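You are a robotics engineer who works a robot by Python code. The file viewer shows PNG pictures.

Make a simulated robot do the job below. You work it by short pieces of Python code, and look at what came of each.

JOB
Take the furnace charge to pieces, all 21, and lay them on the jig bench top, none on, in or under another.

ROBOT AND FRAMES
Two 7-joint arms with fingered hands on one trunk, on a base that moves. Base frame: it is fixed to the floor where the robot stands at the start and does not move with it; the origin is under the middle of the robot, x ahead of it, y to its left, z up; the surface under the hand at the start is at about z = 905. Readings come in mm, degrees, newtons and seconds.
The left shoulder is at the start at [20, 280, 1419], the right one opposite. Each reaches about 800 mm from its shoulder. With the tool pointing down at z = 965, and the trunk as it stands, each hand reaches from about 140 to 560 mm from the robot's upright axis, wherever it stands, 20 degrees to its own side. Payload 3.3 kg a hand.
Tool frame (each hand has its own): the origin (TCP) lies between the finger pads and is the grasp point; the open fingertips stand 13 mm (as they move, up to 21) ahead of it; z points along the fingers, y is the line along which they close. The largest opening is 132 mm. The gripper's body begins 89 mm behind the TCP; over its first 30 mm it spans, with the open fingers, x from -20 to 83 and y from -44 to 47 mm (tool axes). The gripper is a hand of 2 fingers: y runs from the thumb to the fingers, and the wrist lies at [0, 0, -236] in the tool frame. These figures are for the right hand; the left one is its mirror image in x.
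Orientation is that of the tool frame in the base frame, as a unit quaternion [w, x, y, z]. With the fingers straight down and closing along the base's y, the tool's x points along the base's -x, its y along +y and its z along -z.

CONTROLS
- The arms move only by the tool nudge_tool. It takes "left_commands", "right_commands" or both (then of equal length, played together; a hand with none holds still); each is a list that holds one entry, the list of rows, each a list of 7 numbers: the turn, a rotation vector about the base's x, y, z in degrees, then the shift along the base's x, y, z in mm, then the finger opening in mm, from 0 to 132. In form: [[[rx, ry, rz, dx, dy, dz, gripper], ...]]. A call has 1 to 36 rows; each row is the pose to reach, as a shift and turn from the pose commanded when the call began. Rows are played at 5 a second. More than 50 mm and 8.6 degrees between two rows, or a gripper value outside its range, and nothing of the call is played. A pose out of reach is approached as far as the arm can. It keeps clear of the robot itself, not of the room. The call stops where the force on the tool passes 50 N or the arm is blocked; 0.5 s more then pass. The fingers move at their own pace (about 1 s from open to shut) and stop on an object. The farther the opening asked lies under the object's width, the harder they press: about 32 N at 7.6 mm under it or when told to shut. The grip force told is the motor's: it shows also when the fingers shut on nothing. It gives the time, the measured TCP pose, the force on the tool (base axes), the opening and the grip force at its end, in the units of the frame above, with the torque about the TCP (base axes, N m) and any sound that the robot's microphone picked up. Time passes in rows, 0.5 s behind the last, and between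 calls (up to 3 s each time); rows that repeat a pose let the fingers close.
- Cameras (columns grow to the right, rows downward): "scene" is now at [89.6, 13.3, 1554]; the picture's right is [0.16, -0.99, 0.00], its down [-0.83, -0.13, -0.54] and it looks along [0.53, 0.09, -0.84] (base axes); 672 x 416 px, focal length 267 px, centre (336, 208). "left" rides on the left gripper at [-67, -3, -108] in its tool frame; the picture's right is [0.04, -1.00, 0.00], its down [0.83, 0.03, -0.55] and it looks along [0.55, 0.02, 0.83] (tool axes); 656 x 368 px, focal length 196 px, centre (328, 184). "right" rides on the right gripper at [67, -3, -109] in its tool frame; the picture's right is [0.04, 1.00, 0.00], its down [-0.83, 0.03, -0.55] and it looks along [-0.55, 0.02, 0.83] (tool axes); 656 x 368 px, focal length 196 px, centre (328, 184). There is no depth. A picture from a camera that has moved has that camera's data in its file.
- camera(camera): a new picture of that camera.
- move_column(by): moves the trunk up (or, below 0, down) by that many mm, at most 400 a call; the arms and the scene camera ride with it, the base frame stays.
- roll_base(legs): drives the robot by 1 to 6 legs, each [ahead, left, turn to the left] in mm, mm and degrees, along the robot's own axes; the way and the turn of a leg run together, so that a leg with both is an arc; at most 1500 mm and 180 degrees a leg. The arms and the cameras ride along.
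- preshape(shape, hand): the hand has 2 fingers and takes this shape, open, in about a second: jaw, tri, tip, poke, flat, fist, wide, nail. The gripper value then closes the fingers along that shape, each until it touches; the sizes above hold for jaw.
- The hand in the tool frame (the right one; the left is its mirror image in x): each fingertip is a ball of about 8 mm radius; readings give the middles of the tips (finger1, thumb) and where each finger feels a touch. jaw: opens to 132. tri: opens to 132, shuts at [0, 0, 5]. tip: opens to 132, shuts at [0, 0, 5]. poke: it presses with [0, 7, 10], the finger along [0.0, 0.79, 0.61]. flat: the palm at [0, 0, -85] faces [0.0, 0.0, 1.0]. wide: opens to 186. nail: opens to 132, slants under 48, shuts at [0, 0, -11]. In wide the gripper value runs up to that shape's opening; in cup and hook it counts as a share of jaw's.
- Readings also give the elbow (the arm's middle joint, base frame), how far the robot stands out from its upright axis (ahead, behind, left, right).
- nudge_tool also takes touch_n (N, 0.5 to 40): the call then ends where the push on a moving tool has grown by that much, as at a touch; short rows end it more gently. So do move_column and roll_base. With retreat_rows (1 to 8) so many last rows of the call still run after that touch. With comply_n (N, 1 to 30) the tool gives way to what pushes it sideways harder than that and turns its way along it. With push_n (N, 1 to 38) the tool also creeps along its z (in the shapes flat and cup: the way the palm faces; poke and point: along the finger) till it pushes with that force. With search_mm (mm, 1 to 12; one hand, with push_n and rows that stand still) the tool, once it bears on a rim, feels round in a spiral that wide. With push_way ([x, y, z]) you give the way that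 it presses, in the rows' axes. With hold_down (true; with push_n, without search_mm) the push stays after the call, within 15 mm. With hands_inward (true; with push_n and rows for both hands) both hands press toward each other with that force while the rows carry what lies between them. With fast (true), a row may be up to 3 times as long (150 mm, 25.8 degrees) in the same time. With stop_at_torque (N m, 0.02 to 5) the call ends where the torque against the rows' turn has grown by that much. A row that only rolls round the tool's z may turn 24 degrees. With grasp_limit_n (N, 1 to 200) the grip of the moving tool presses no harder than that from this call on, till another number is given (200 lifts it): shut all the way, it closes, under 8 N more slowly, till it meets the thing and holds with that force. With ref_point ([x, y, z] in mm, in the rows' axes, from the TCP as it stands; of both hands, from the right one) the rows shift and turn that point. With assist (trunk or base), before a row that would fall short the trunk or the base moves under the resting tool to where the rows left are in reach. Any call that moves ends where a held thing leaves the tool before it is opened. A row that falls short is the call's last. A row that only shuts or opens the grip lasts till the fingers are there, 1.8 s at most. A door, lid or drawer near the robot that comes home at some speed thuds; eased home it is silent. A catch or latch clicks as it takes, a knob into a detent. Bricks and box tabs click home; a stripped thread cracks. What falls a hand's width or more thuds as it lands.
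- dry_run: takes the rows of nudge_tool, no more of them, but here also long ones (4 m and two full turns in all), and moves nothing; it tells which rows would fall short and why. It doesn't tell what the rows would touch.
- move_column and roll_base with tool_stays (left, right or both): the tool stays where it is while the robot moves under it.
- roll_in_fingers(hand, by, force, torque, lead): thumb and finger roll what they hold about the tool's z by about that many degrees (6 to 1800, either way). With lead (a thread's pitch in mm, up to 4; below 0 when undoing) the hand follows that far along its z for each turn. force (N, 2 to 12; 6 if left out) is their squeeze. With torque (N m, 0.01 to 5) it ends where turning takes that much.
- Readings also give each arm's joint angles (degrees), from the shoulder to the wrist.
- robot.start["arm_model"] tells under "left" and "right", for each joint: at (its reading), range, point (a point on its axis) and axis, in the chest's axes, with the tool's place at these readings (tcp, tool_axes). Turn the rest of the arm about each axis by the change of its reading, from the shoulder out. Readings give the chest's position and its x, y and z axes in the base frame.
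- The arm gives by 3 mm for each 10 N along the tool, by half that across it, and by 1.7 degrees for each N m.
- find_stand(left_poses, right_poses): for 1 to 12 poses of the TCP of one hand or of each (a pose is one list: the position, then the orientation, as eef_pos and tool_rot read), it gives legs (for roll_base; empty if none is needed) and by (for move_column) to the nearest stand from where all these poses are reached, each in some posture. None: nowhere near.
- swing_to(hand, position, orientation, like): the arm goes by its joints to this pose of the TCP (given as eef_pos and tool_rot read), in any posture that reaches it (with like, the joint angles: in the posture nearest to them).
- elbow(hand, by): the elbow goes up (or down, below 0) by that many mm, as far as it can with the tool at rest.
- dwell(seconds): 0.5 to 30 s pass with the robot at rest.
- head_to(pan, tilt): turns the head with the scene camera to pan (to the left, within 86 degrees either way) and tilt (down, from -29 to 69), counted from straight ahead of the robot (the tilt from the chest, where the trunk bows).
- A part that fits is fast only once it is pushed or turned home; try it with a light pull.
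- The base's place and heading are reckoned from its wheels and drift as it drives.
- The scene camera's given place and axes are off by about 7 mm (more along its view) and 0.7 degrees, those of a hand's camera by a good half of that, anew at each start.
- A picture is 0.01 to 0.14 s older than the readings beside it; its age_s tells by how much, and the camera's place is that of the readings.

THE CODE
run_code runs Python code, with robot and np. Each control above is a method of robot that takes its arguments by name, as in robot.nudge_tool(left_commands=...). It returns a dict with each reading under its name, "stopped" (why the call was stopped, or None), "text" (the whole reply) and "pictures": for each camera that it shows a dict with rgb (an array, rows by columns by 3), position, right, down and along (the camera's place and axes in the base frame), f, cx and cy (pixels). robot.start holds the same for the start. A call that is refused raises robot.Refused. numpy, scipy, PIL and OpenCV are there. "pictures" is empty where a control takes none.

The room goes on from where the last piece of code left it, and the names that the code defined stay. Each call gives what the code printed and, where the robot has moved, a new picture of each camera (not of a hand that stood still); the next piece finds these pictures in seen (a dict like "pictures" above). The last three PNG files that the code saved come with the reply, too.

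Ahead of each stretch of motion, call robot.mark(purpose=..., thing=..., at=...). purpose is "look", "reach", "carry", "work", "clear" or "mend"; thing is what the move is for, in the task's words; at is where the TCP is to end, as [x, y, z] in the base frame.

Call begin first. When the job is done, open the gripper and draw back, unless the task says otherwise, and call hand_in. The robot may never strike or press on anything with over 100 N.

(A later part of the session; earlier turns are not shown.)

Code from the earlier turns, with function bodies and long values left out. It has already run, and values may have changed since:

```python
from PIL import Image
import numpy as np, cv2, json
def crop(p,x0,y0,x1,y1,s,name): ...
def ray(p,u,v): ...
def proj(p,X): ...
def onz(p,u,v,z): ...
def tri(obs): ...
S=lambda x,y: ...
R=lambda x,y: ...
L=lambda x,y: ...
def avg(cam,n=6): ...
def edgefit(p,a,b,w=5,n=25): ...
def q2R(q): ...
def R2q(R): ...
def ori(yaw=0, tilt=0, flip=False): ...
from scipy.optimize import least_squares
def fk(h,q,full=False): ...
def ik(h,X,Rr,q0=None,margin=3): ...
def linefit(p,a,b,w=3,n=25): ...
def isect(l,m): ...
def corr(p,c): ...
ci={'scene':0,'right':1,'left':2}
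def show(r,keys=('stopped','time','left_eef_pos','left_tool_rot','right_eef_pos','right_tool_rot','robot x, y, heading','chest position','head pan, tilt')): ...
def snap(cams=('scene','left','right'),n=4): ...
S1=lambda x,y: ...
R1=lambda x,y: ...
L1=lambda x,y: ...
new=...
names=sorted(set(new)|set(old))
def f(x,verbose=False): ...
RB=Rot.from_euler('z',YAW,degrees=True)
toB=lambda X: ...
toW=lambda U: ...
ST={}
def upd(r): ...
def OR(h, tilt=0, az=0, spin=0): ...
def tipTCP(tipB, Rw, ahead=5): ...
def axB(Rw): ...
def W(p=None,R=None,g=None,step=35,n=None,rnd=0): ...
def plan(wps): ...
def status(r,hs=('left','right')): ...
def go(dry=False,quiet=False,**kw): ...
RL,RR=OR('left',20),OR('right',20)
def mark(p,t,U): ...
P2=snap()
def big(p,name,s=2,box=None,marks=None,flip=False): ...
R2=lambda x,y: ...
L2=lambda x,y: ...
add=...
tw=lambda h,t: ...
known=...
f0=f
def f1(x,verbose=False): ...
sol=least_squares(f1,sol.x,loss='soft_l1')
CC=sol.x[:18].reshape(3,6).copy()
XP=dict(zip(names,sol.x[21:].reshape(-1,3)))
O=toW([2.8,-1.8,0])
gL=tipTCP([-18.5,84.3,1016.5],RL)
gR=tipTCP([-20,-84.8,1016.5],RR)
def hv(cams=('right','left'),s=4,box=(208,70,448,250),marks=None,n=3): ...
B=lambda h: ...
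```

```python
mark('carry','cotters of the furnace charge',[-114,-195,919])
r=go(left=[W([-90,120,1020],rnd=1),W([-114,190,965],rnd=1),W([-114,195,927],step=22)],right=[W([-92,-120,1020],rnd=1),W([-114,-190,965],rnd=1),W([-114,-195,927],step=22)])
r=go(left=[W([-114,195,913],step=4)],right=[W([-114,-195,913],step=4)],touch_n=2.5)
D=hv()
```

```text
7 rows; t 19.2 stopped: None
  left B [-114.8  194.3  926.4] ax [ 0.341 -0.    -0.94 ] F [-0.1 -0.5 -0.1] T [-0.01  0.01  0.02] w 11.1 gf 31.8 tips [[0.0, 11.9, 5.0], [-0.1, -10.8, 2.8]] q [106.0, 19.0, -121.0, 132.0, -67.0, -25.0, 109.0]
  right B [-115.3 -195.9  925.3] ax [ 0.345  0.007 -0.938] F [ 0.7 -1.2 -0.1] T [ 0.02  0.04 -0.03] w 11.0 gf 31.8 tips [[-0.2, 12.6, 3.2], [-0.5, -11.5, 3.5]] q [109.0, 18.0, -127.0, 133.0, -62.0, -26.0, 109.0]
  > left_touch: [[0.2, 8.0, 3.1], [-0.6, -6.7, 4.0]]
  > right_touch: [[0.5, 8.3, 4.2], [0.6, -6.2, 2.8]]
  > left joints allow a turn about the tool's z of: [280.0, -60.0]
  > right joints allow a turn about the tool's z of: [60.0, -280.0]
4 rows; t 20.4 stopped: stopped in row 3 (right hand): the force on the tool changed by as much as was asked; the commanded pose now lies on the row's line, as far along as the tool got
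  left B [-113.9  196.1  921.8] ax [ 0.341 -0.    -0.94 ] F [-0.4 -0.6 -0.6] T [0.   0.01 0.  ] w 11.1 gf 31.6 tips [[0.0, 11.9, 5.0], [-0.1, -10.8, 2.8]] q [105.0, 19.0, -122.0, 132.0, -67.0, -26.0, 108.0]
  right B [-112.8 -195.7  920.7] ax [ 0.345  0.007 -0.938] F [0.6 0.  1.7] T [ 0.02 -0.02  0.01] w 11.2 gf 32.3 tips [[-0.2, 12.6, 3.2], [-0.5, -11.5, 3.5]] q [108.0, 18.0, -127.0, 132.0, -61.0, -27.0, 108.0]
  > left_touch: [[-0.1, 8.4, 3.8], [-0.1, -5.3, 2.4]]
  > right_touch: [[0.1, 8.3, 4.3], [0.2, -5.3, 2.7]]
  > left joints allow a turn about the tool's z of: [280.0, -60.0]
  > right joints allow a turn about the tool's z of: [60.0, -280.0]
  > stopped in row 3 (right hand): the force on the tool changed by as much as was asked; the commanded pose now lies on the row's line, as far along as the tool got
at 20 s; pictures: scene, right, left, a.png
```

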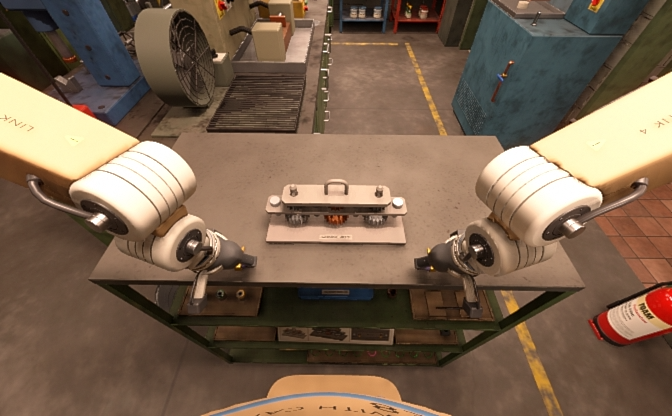

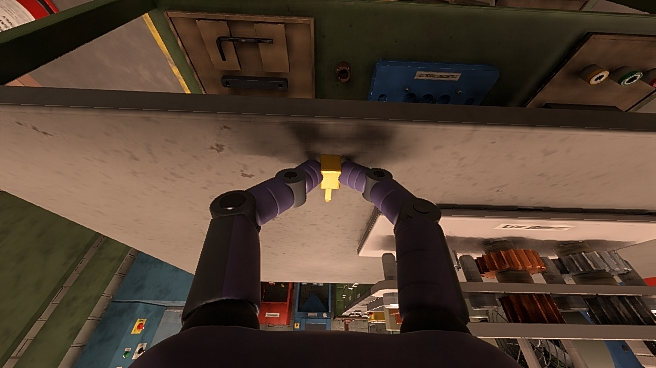

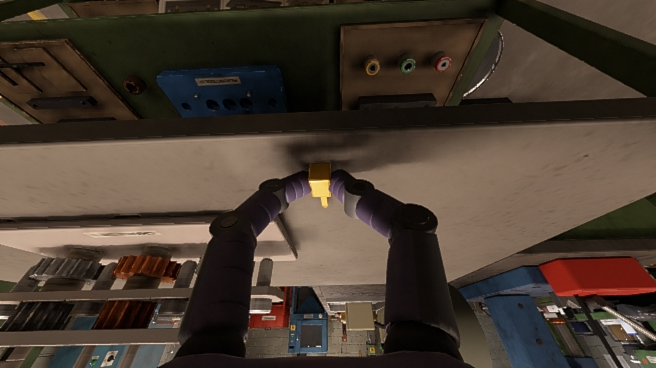

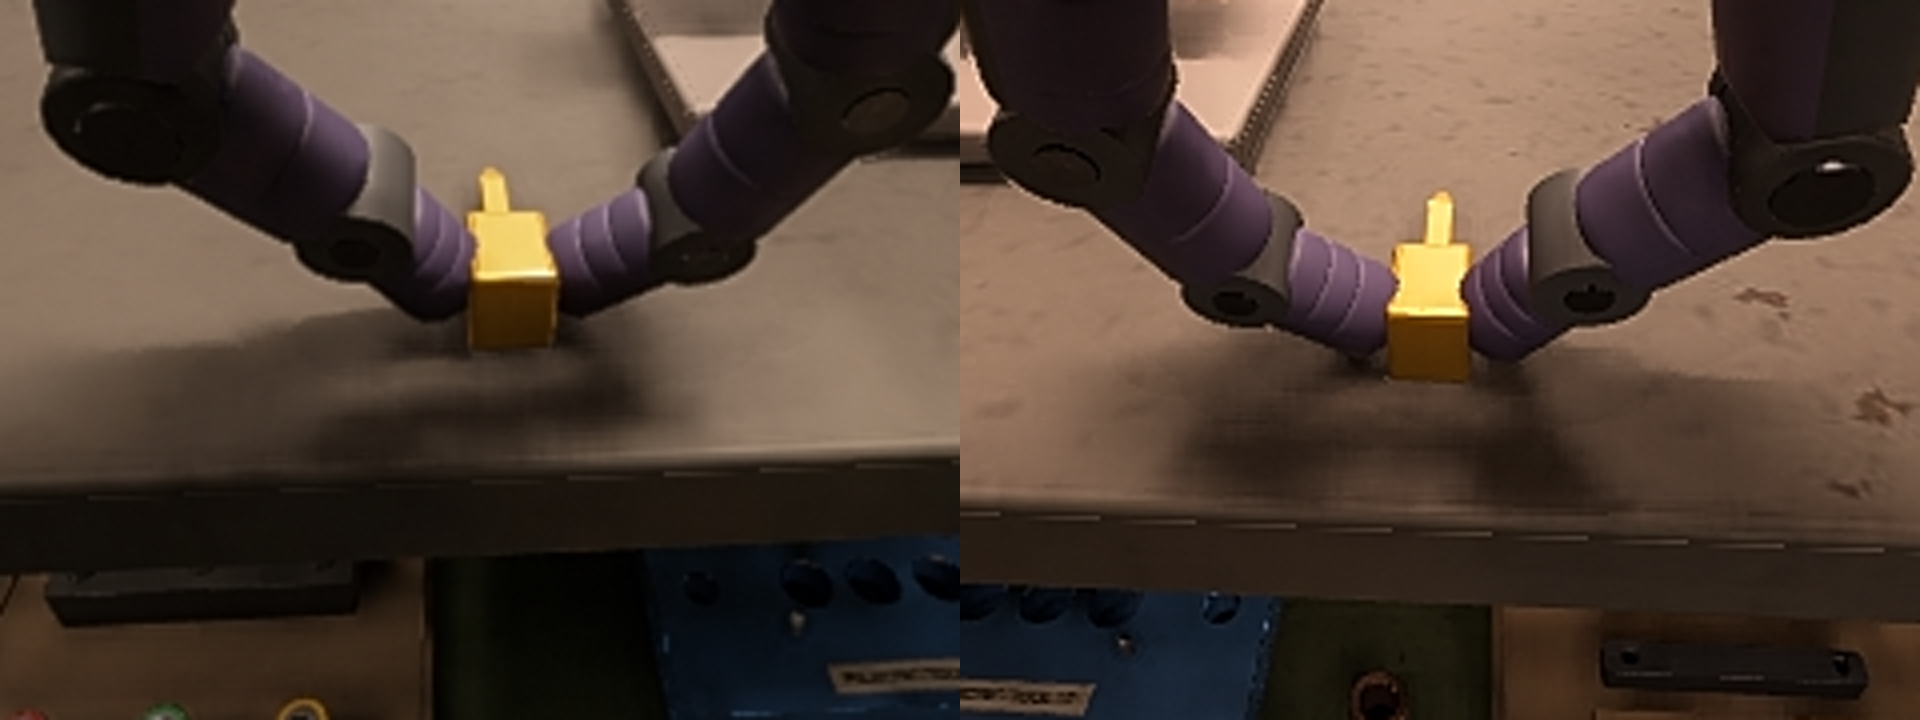

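```python
P3=snap()
def bigf(p,name,s,box,marks=None,gamma=1):
    big(p,name,s,box,marks);im=np.array(Image.open(name))
    if p['cam']!='scene': im=im[::-1,::-1]
    Image.fromarray((255*(im/255.)**gamma).astype(np.uint8)).save(name)
bigf(P3['right'],'a.png',5,(356,198,656,368),gamma=.7);bigf(P3['left'],'b.png',5,(0,198,300,368),gamma=.7);bigf(P3['scene'],'c.png',9,(256,170,416,250),gamma=.8)
```

```text
at 20 s; pictures: a.png, b.png, c.png
```

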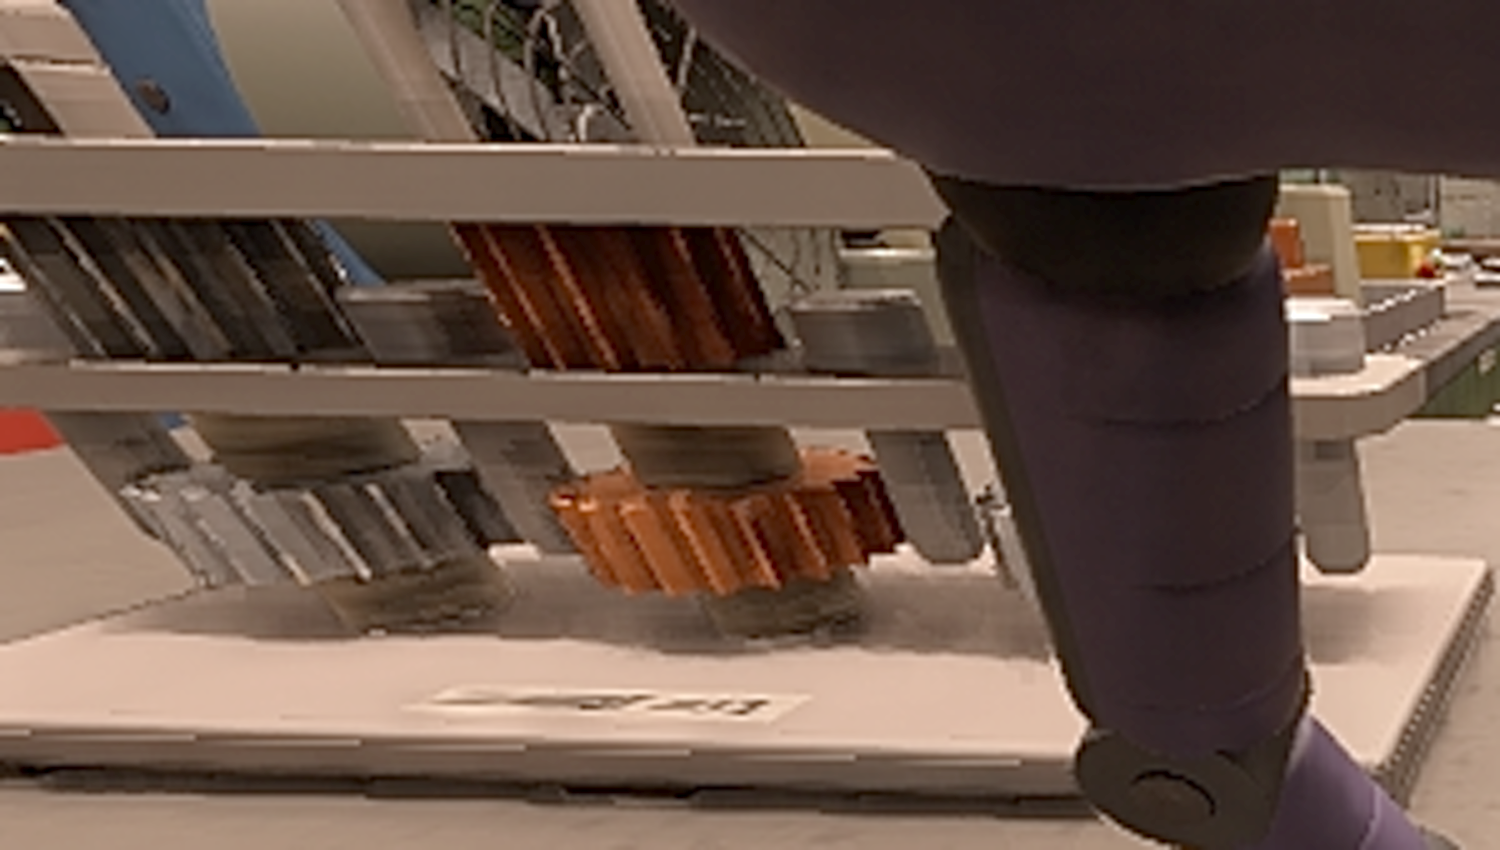

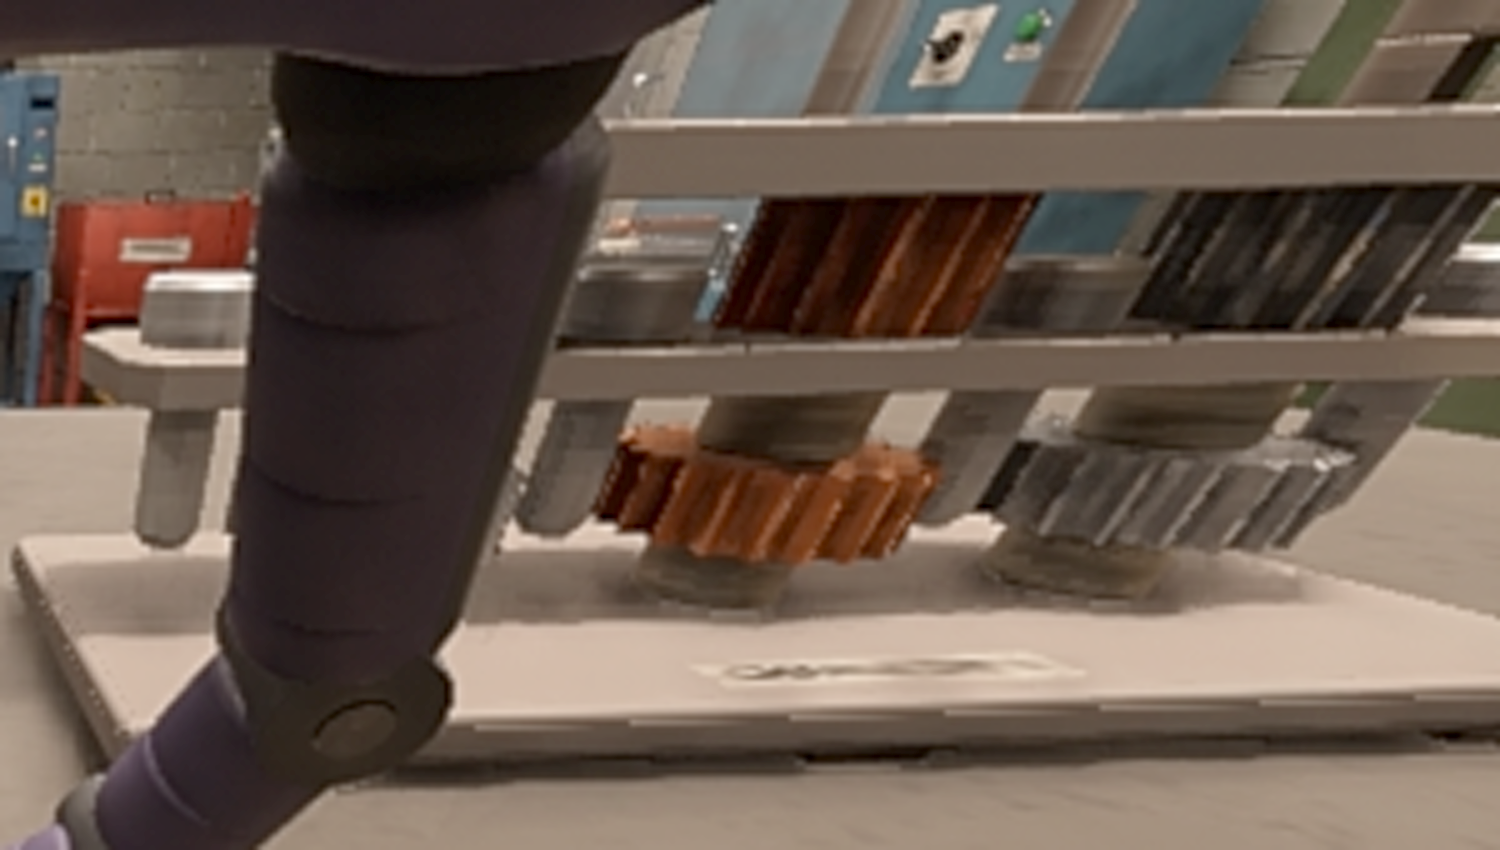

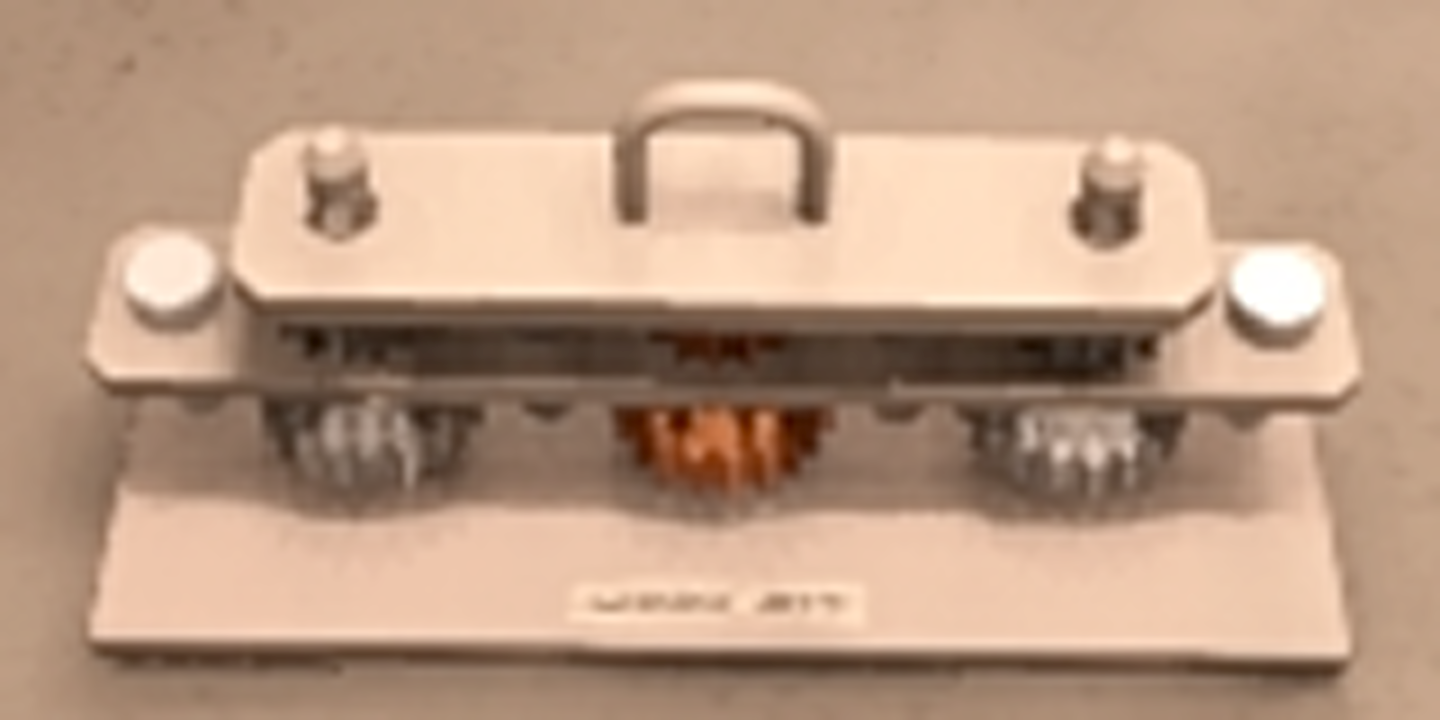

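```python
cp=lambda p:corr(p,CC[ci[p['cam']]])
def onu(p,px,py,u):
    o,d=ray(cp(p),px,py);o=toB(o);d=RB.inv().apply(d);return (o+d*(u-o[0])/d[0]).round(1)
def onzB(p,px,py,z): return toB(onz(cp(p),px,py,z)).round(1)
def oncyl(p,px,py,c,rad):
    o,d=ray(cp(p),px,py);o=toB(o);d=RB.inv().apply(d);e=o[:2]-c;a=d[:2]@d[:2];b=e@d[:2];disc=b*b-a*(e@e-rad*rad)
    t=(-b-np.sqrt(max(disc,0)))/a;return (o+t*d).round(1)
def miss(p,px,py,c):
    o,d=ray(cp(p),px,py);o=toB(o);d=RB.inv().apply(d);e=np.array(c)-o[:2];n=np.linalg.norm(d[:2]);t=e@d[:2]/n/n
    return round((d[0]*e[1]-d[1]*e[0])/n,1),round(o[2]+t*d[2],1)
R3=lambda x,y:(P3['right'],656-x/5,368-y/5);L3=lambda x,y:(P3['left'],300-x/5,368-y/5)
print('top plate',onu(*R3(600,150),-25),onu(*R3(600,225),-25),onu(*L3(900,118),-25),onu(*L3(900,194),-25))
print('mid plate',onu(*R3(640,372),-22.5),onu(*R3(640,424),-22.5),onu(*L3(850,342),-22.5),onu(*L3(850,392),-22.5))
print('base',onu(*R3(640,750),-58),onu(*R3(640,790),-58),onu(*L3(850,715),-58),onu(*L3(850,750),-58))
for n,a,b in [('pinion',R3(490,300),R3(762,300)),('pinion',L3(735,270),L3(1000,270)),('ring',R3(620,450),R3(798,450)),('ring',L3(703,420),L3(878,415)),('gear',R3(570,530),R3(895,510)),('gear',L3(605,490),L3(930,500)),('lowring',R3(705,610),R3(868,600)),('lowring',L3(637,575),L3(788,580))]: print(n,miss(*a,[0,0]),miss(*b,[0,0]))
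for n,a,b in [('head',R3(795,330),R3(930,330)),('shank',R3(885,490),R3(965,490))]: print(n,miss(*a,[0,-42.5]),miss(*b,[0,-42.5]))
print('head top',oncyl(*R3(860,303),[0,-42.5],10),'pin end',miss(*R3(950,560),[0,-42.5]),miss(*L3(165,545),[0,127.5]),oncyl(*L3(200,290),[0,127.5],10))
print('gear top',oncyl(*R3(730,488),[0,0],13),oncyl(*L3(780,460),[0,0],13),'gear bottom',oncyl(*R3(745,595),[0,0],25),oncyl(*L3(770,562),[0,0],25),'ring bottom',oncyl(*R3(790,640),[0,0],13),oncyl(*L3(705,605),[0,0],13))
```

```text
top plate [ -25.   -28.6 1006.6] [-25.  -22.6 997. ] [ -25.    27.6 1006.2] [-25.   21.4 996.5]
mid plate [-22.5 -13.9 975.7] [-22.5  -8.8 967.2] [-22.5  14.7 974.9] [-22.5   9.8 966.8]
base [-58.  -10.4 919.8] [-58.   -5.3 911.4] [-58.   12.  918.8] [-58.    7.5 911.4]
pinion (np.float64(-20.3), np.float64(985.4)) (np.float64(18.4), np.float64(983.7))
pinion (np.float64(-18.3), np.float64(983.9)) (np.float64(20.4), np.float64(984.8))
ring (np.float64(-14.4), np.float64(960.1)) (np.float64(13.2), np.float64(956.8))
ring (np.float64(-12.6), np.float64(956.9)) (np.float64(14.7), np.float64(960.5))
gear (np.float64(-27.9), np.float64(947.7)) (np.float64(25.6), np.float64(943.0))
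gear (np.float64(-24.8), np.float64(941.3)) (np.float64(29.0), np.float64(946.9))
lowring (np.float64(-15.2), np.float64(928.5)) (np.float64(13.3), np.float64(924.6))
lowring (np.float64(-11.9), np.float64(923.9)) (np.float64(14.7), np.float64(927.9))
head (np.float64(-11.8), np.float64(980.8)) (np.float64(9.5), np.float64(979.8))
shank (np.float64(-8.4), np.float64(952.4)) (np.float64(5.4), np.float64(950.7))
head top [ -8.2 -48.3 985.3] pin end (np.float64(-2.2), np.float64(937.3)) (np.float64(1.6), np.float64(936.4)) [ -9.6 130.5 984.1]
gear top [-10.2  -8.1 953.4] [-11.4   6.2 952.8] gear bottom [-22.4 -11.2 936.1] [-23.4   8.8 936.2] ring bottom [-11.7  -5.6 922.6] [-11.2   6.5 923.1]
at 20 s; pictures: none, as the robot has not moved
```

```python
print(onu(P3['scene'],256+725/9,170+100/9,0),onu(P3['scene'],256+720/9,170+80/9,2),onu(P3['scene'],256+720/9,170+122/9,-2))
print(onu(*R2(915,620),0),onu(*L2(410,648),0),onu(*R1(797,598),0))
RH=OR('right',20,0,90)
gH=tipTCP([0,0,1040],RH,1)
wr=[W(g=28,n=2),W([-120,-196,955],g=30,rnd=1),W([-75,-105,1050],OR('right',20,0,50),rnd=1),W(gH-axB(RH)*32,RH,rnd=1),W(gH,step=12)]
wl=[W(g=28,n=2),W([-120,196,955],g=30,rnd=1),W([-85,185,1000],g=45,rnd=1),W([-65,175,1025],g=58),W()]
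go(dry=True,left=wl,right=wr)
go(dry=True,right=[W(gH,RH,n=3),W(gH+[0,0,45]),W([60,-200,1085]),W([110,-265,1020]),W([110,-265,948])])
```

```text
[ 0.0000e+00 -2.0000e-01  1.0435e+03] [2.0000e+00 9.0000e-01 1.0474e+03] [-2.0000e+00  9.0000e-01  1.0389e+03]
[   0.     3.7 1043.2] [   0.    -3.6 1042.2] [   0.    -2.3 1042.4]
19 rows; every row is in reach
left fingertips at the last pose, as now bent (base frame): [[402.0, 209.0, 1020.0], [395.0, 231.0, 1022.0]]
right fingertips at the last pose, as now bent (base frame): [[499.0, 69.0, 1034.0], [519.0, 76.0, 1043.0]]
25 rows; every row is in reach
right fingertips at the last pose, as now bent (base frame): [[681.0, -152.0, 941.0], [702.0, -146.0, 950.0]]
at 20 s; pictures: scene
```

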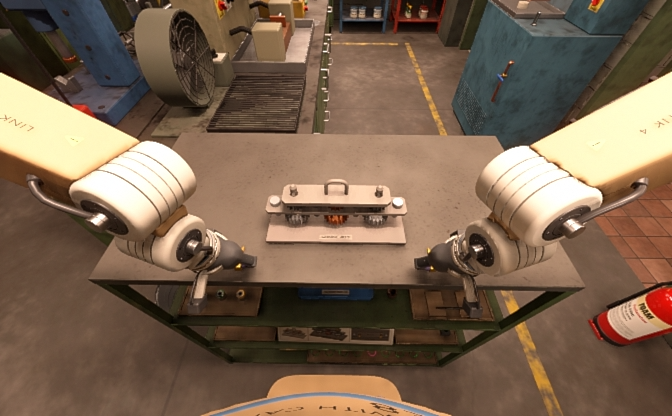

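```python
gH=tipTCP([0,0,1042],RH,1)
mark('clear','cotters of the furnace charge',[-120,-196,955])
r=go(left=[W(g=28,n=2),W([-120,196,955],g=30,step=20)],right=[W(g=28,n=2),W([-120,-196,955],g=30,step=20)])
mark('reach','top plate of the furnace charge',gH)
r=go(left=[W([-85,185,1000],g=45,rnd=1),W([-65,175,1025],g=58),W()],right=[W([-75,-105,1050],OR('right',20,0,50),rnd=1),W(gH-axB(RH)*32,RH,rnd=1),W(gH,step=12)])
D=hv()
```

```text
4 rows; t 22.1 stopped: None
  left B [-120.8  195.5  955.5] ax [ 0.341 -0.    -0.94 ] F [ 0.5 -0.   0.1] T [0.02 0.02 0.02] w 30.3 gf 0.1 tips [[-0.4, 22.9, 6.0], [1.1, -23.9, 4.9]] q [111.0, 20.0, -118.0, 136.0, -69.0, -20.0, 112.0]
  right B [-120.1 -195.8  956.4] ax [ 0.345  0.007 -0.938] F [ 0.1 -0.  -0.1] T [ 0.04 -0.02  0.01] w 31.0 gf 0.1 tips [[0.1, 23.6, 5.5], [0.2, -23.8, 5.0]] q [115.0, 19.0, -124.0, 138.0, -64.0, -21.0, 113.0]
  > left joints allow a turn about the tool's z of: [280.0, -60.0]
  > right joints allow a turn about the tool's z of: [60.0, -280.0]
15 rows; t 26.8 stopped: None
  left B [ -63.1  175.  1025.1] ax [ 0.341 -0.    -0.94 ] F [-0.1  0.9  0.2] T [0.02 0.   0.01] w 57.8 gf 0.0 tips [[0.1, 38.1, 5.1], [0.1, -36.1, 5.5]] q [119.0, 21.0, -111.0, 123.0, -70.0, -3.0, 100.0]
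  right B [-1.2000e+00  1.0000e-01  1.0417e+03] ax [ 0.343 -0.001 -0.939] F [ 0.2  0.  -0.4] T [-0.01 -0.02  0.01] w 31.1 gf 0.0 tips [[0.1, 23.6, 5.5], [0.2, -23.8, 5.0]] q [118.0, -13.0, -112.0, 77.0, -68.0, 12.0, 2.0]
  > left joints allow a turn about the tool's z of: [270.0, -70.0]
  > right joints allow a turn about the tool's z of: [180.0, -30.0]
at 27 s; pictures: scene, right, left, a.png
```

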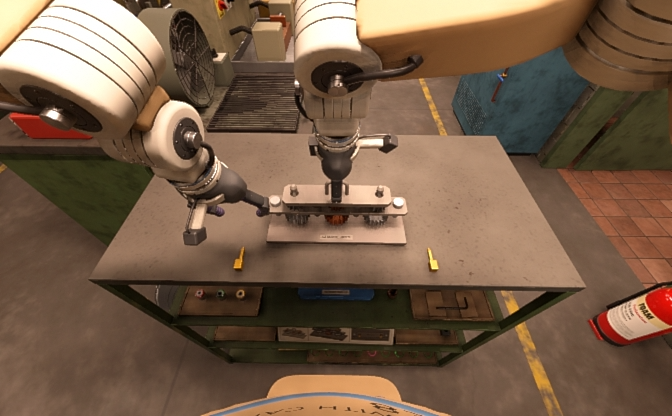

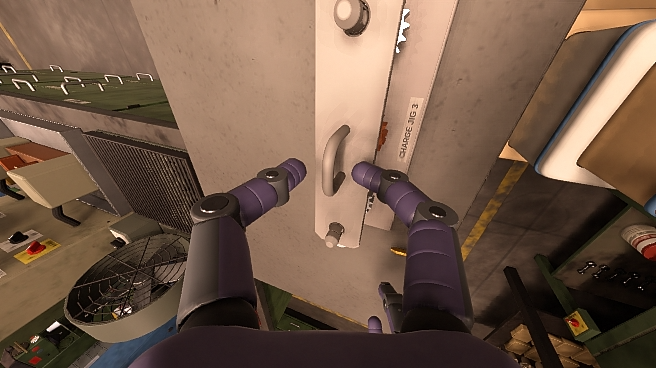

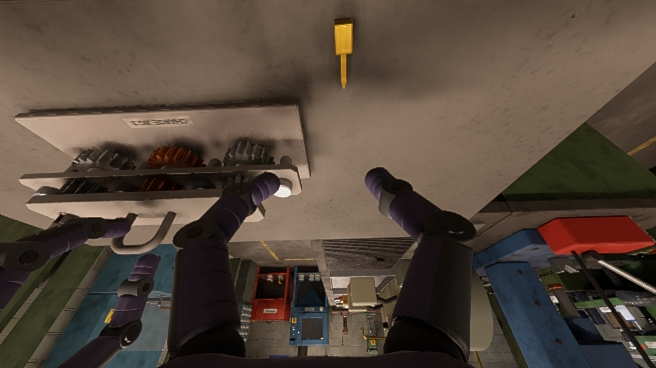

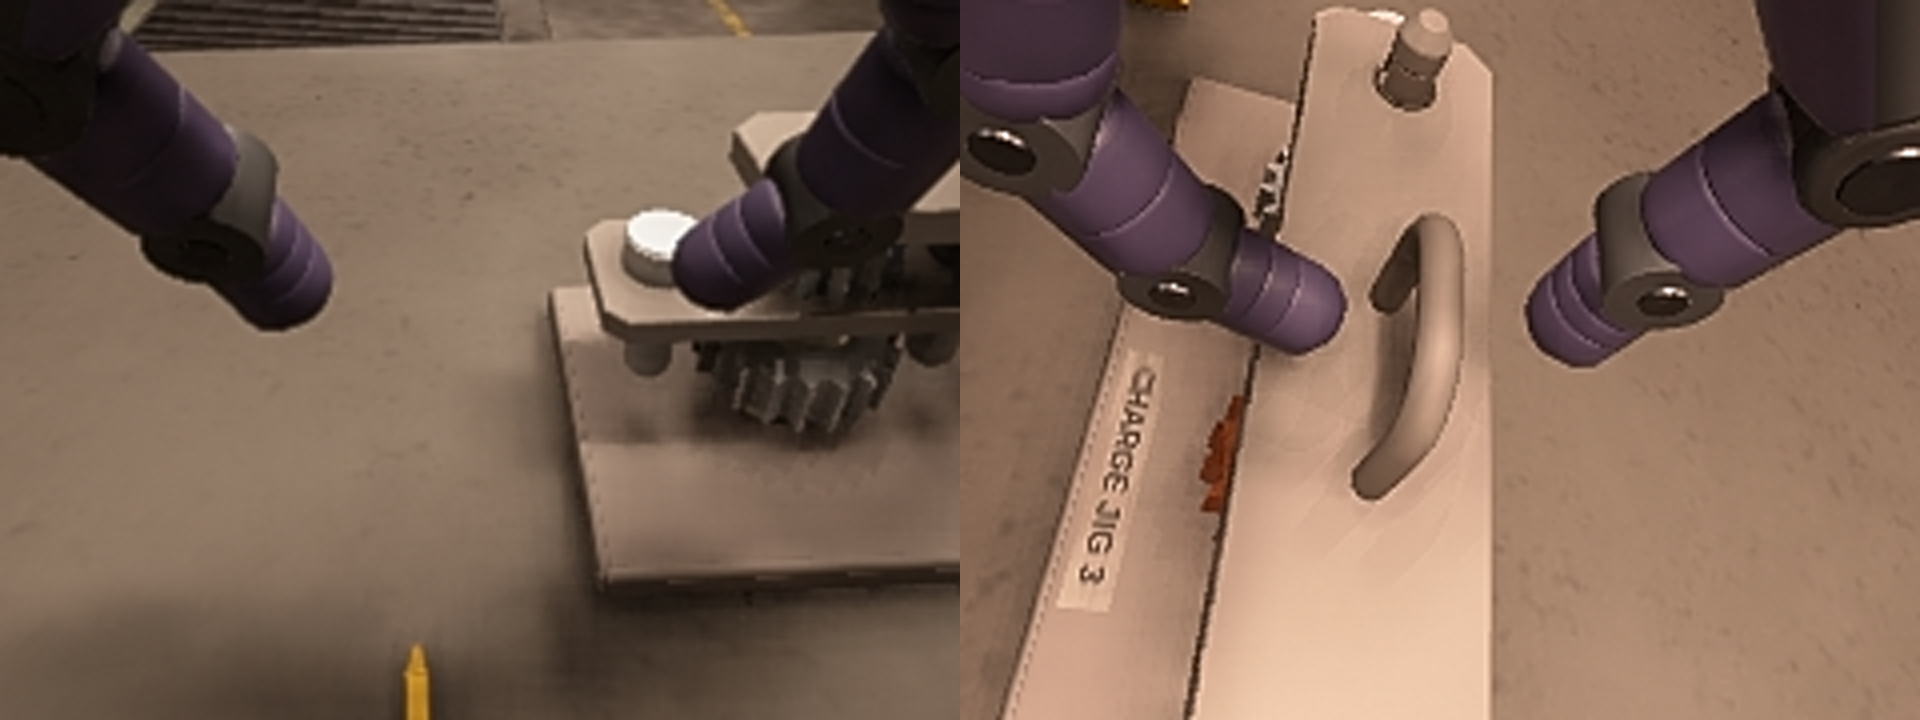

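```python
mark('reach','top plate of the furnace charge',gH)
r=go(right=[W(g=0),W(n=2)])
mark('carry','top plate of the furnace charge',B('right')+[0,0,45])
r=go(right=[W(B('right')+[0,0,12],step=6),W(B('right')+[0,0,45],step=11)])
D=hv()
```

```text
3 rows; t 29.1 stopped: stopped in row 3 (right hand): the force on the tool passed its limit at 55 N (the readings are from after the stop); the commanded pose is now the measured one
  right B [2.7000e+00 3.0000e-01 1.0358e+03] ax [ 0.345 -0.002 -0.939] F [ 0.9 -0.1 -0.6] T [ 0.1  -0.01  0.06] w 0.1 gf 32.5 tips [[0.2, 5.7, 4.1], [-0.3, 4.0, -2.8]] q [117.0, -13.0, -113.0, 77.0, -68.0, 11.0, 2.0]
  > left_mean force: [-0.14, 0.18, 0.01]
  > right_mean force: [0.55, 0.3, -0.13]
  > right joints allow a turn about the tool's z of: [180.0, -30.0]
  > stops so far: 1, the hardest at 55 N
  > stopped in row 3 (right hand): the force on the tool passed its limit at 55 N (the readings are from after the stop); the commanded pose is now the measured one
5 rows; t 29.9 stopped: stopped in row 1 (right hand): the force on the tool passed its limit at 55 N (the readings are from after the stop); the commanded pose is now the measured one
  right B [ 3.3000e+00 -4.0000e-01  1.0345e+03] ax [ 0.347 -0.003 -0.938] F [ 3.9 -0.1 -0.1] T [-0.05  0.09 -0.03] w 0.0 gf 31.3 tips [[0.2, 5.7, 4.1], [-0.2, 4.4, -2.3]] q [117.0, -14.0, -113.0, 77.0, -68.0, 11.0, 2.0]
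  > right joints allow a turn about the tool's z of: [180.0, -30.0]
  > stops so far: 2, the hardest at 55 N
  > stopped in row 1 (right hand): the force on the tool passed its limit at 55 N (the readings are from after the stop); the commanded pose is now the measured one
at 30 s; hardest force stop 55 N; pictures: scene, right, a.png
```

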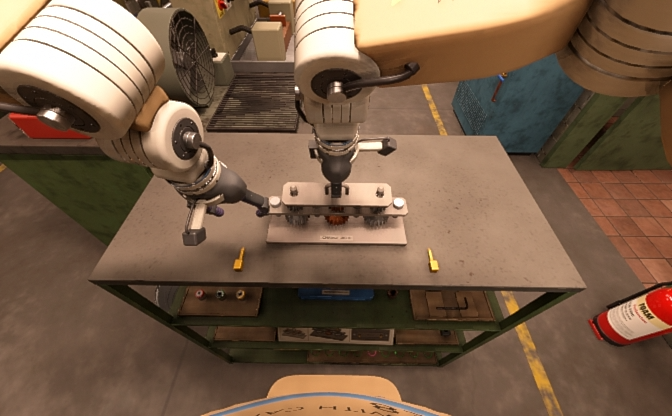

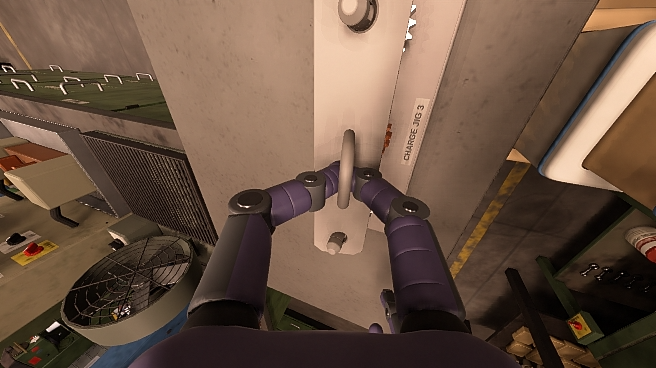

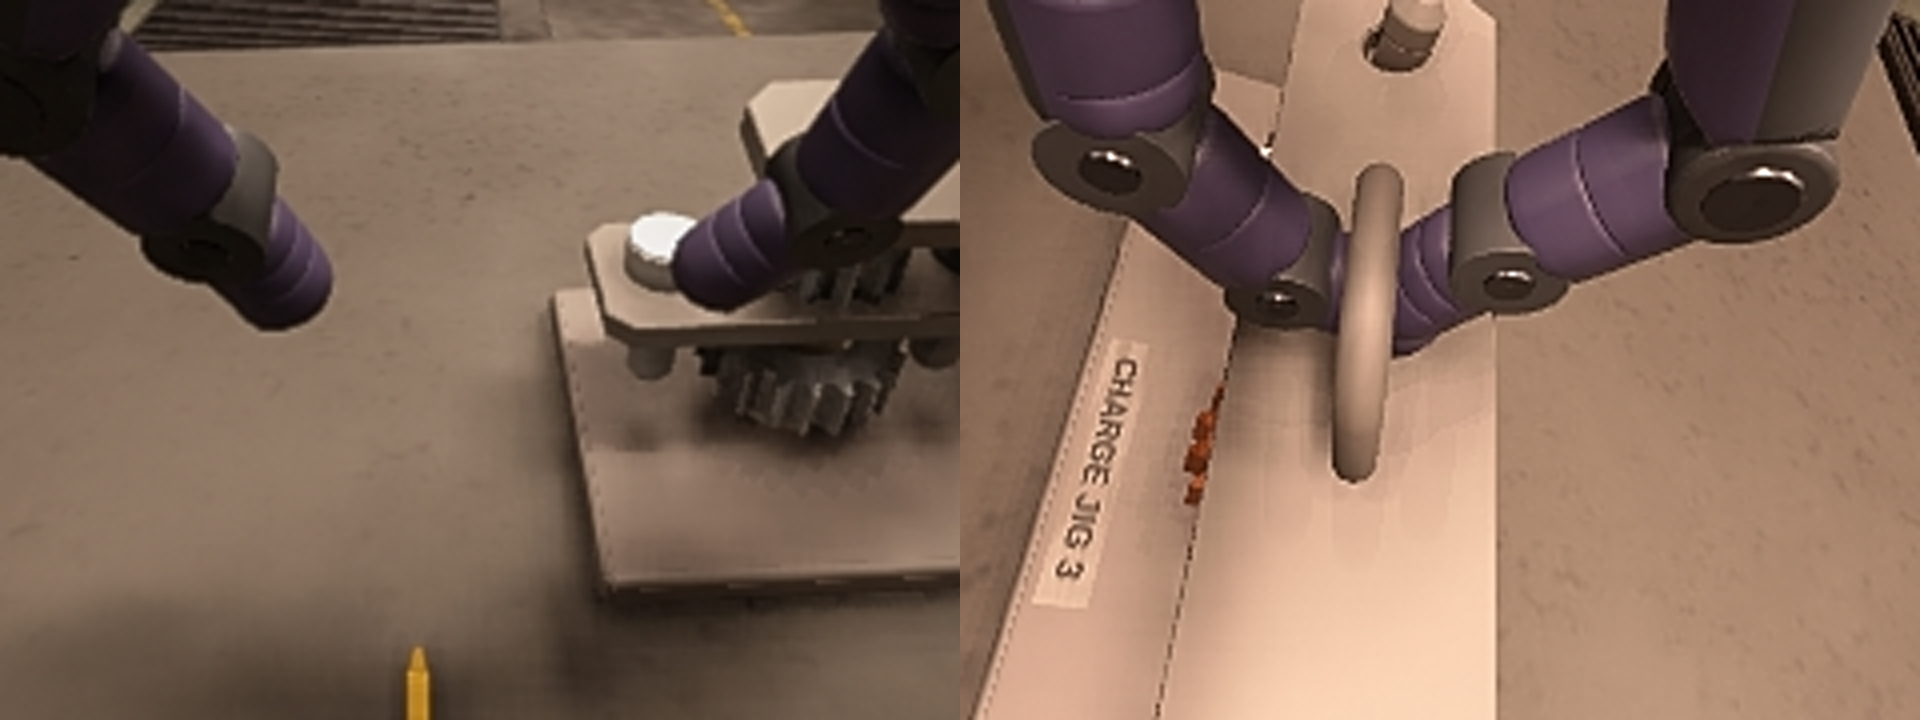

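```python
P4=snap()
mk=[[0,85,1029],[0,-85,1029],[0,0,1042.5],[0,20,1006.5],[0,-20,1006.5],[-58,149,919.5],[-58,-149,919.5],[0,127.5,985],[0,-127.5,985]]
big(P4['right'],'a.png',4,(220,0,460,270),mk);bigf(P4['left'],'b.png',4,(0,90,330,330),mk);bigf(P4['scene'],'c.png',9,(256,160,416,250),mk)
```

```text
at 30 s; pictures: a.png, b.png, c.png
```

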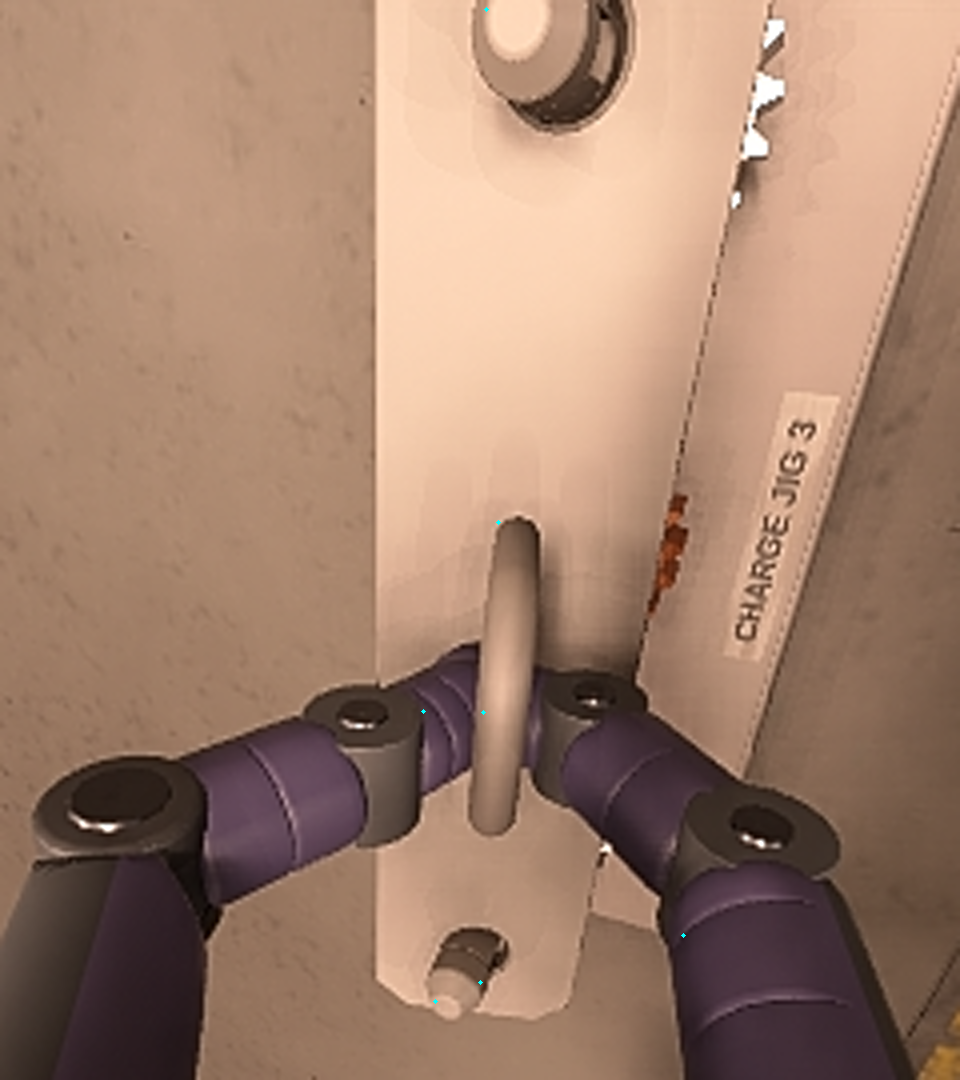

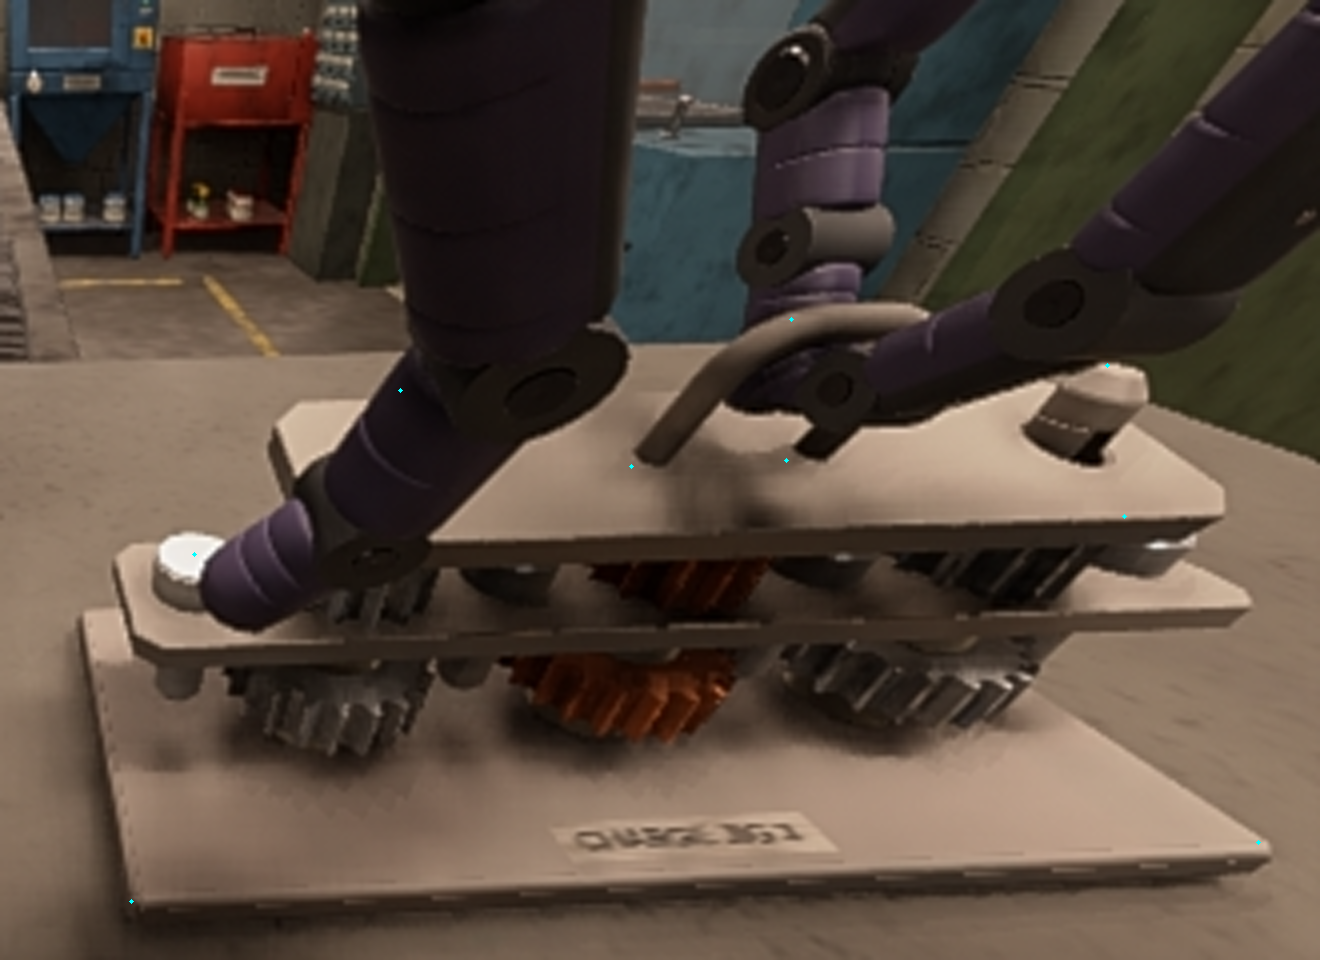

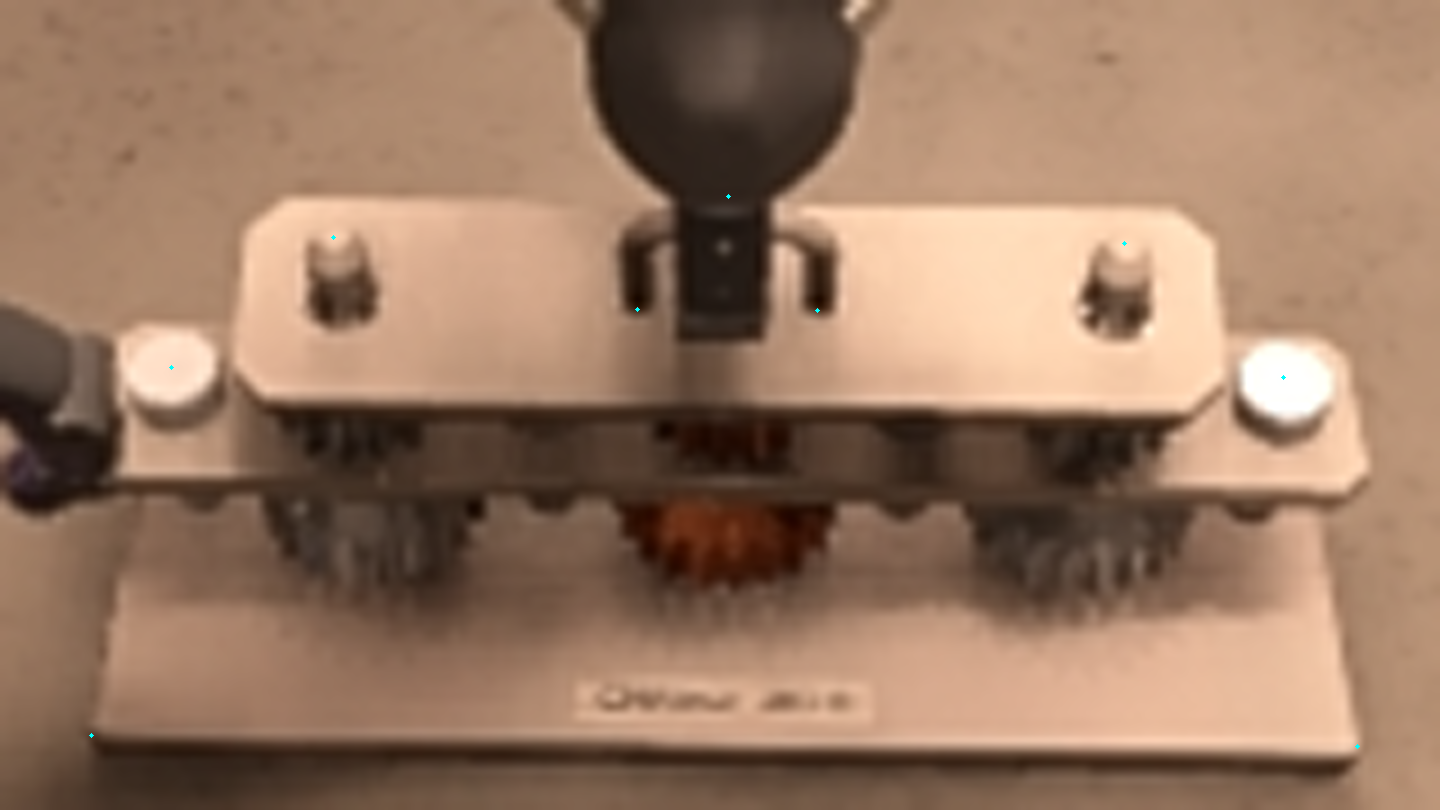

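```python
mark('mend','top plate of the furnace charge',B('right')+[9,0,0])
r=go(right=[W(B('right')+[9,0,-0.5],step=3)],touch_n=18)
P5=snap()
big(P5['right'],'a.png',4,(220,0,460,270),mk);bigf(P5['left'],'b.png',4,(0,90,330,330),mk)
```

```text
4 rows; t 31.4 stopped: None
  right B [1.2300e+01 7.0000e-01 1.0354e+03] ax [ 0.347 -0.003 -0.938] F [ 1.9  0.6 -0.1] T [-0.03 -0.1  -0.02] w 0.0 gf 31.6 tips [[-0.2, 5.6, 4.7], [-0.2, 4.4, -2.3]] q [117.0, -14.0, -114.0, 74.0, -67.0, 12.0, -1.0]
  > right joints allow a turn about the tool's z of: [180.0, -20.0]
  > stops so far: 2, the hardest at 55 N
at 32 s; pictures: scene, right, a.png, b.png
```

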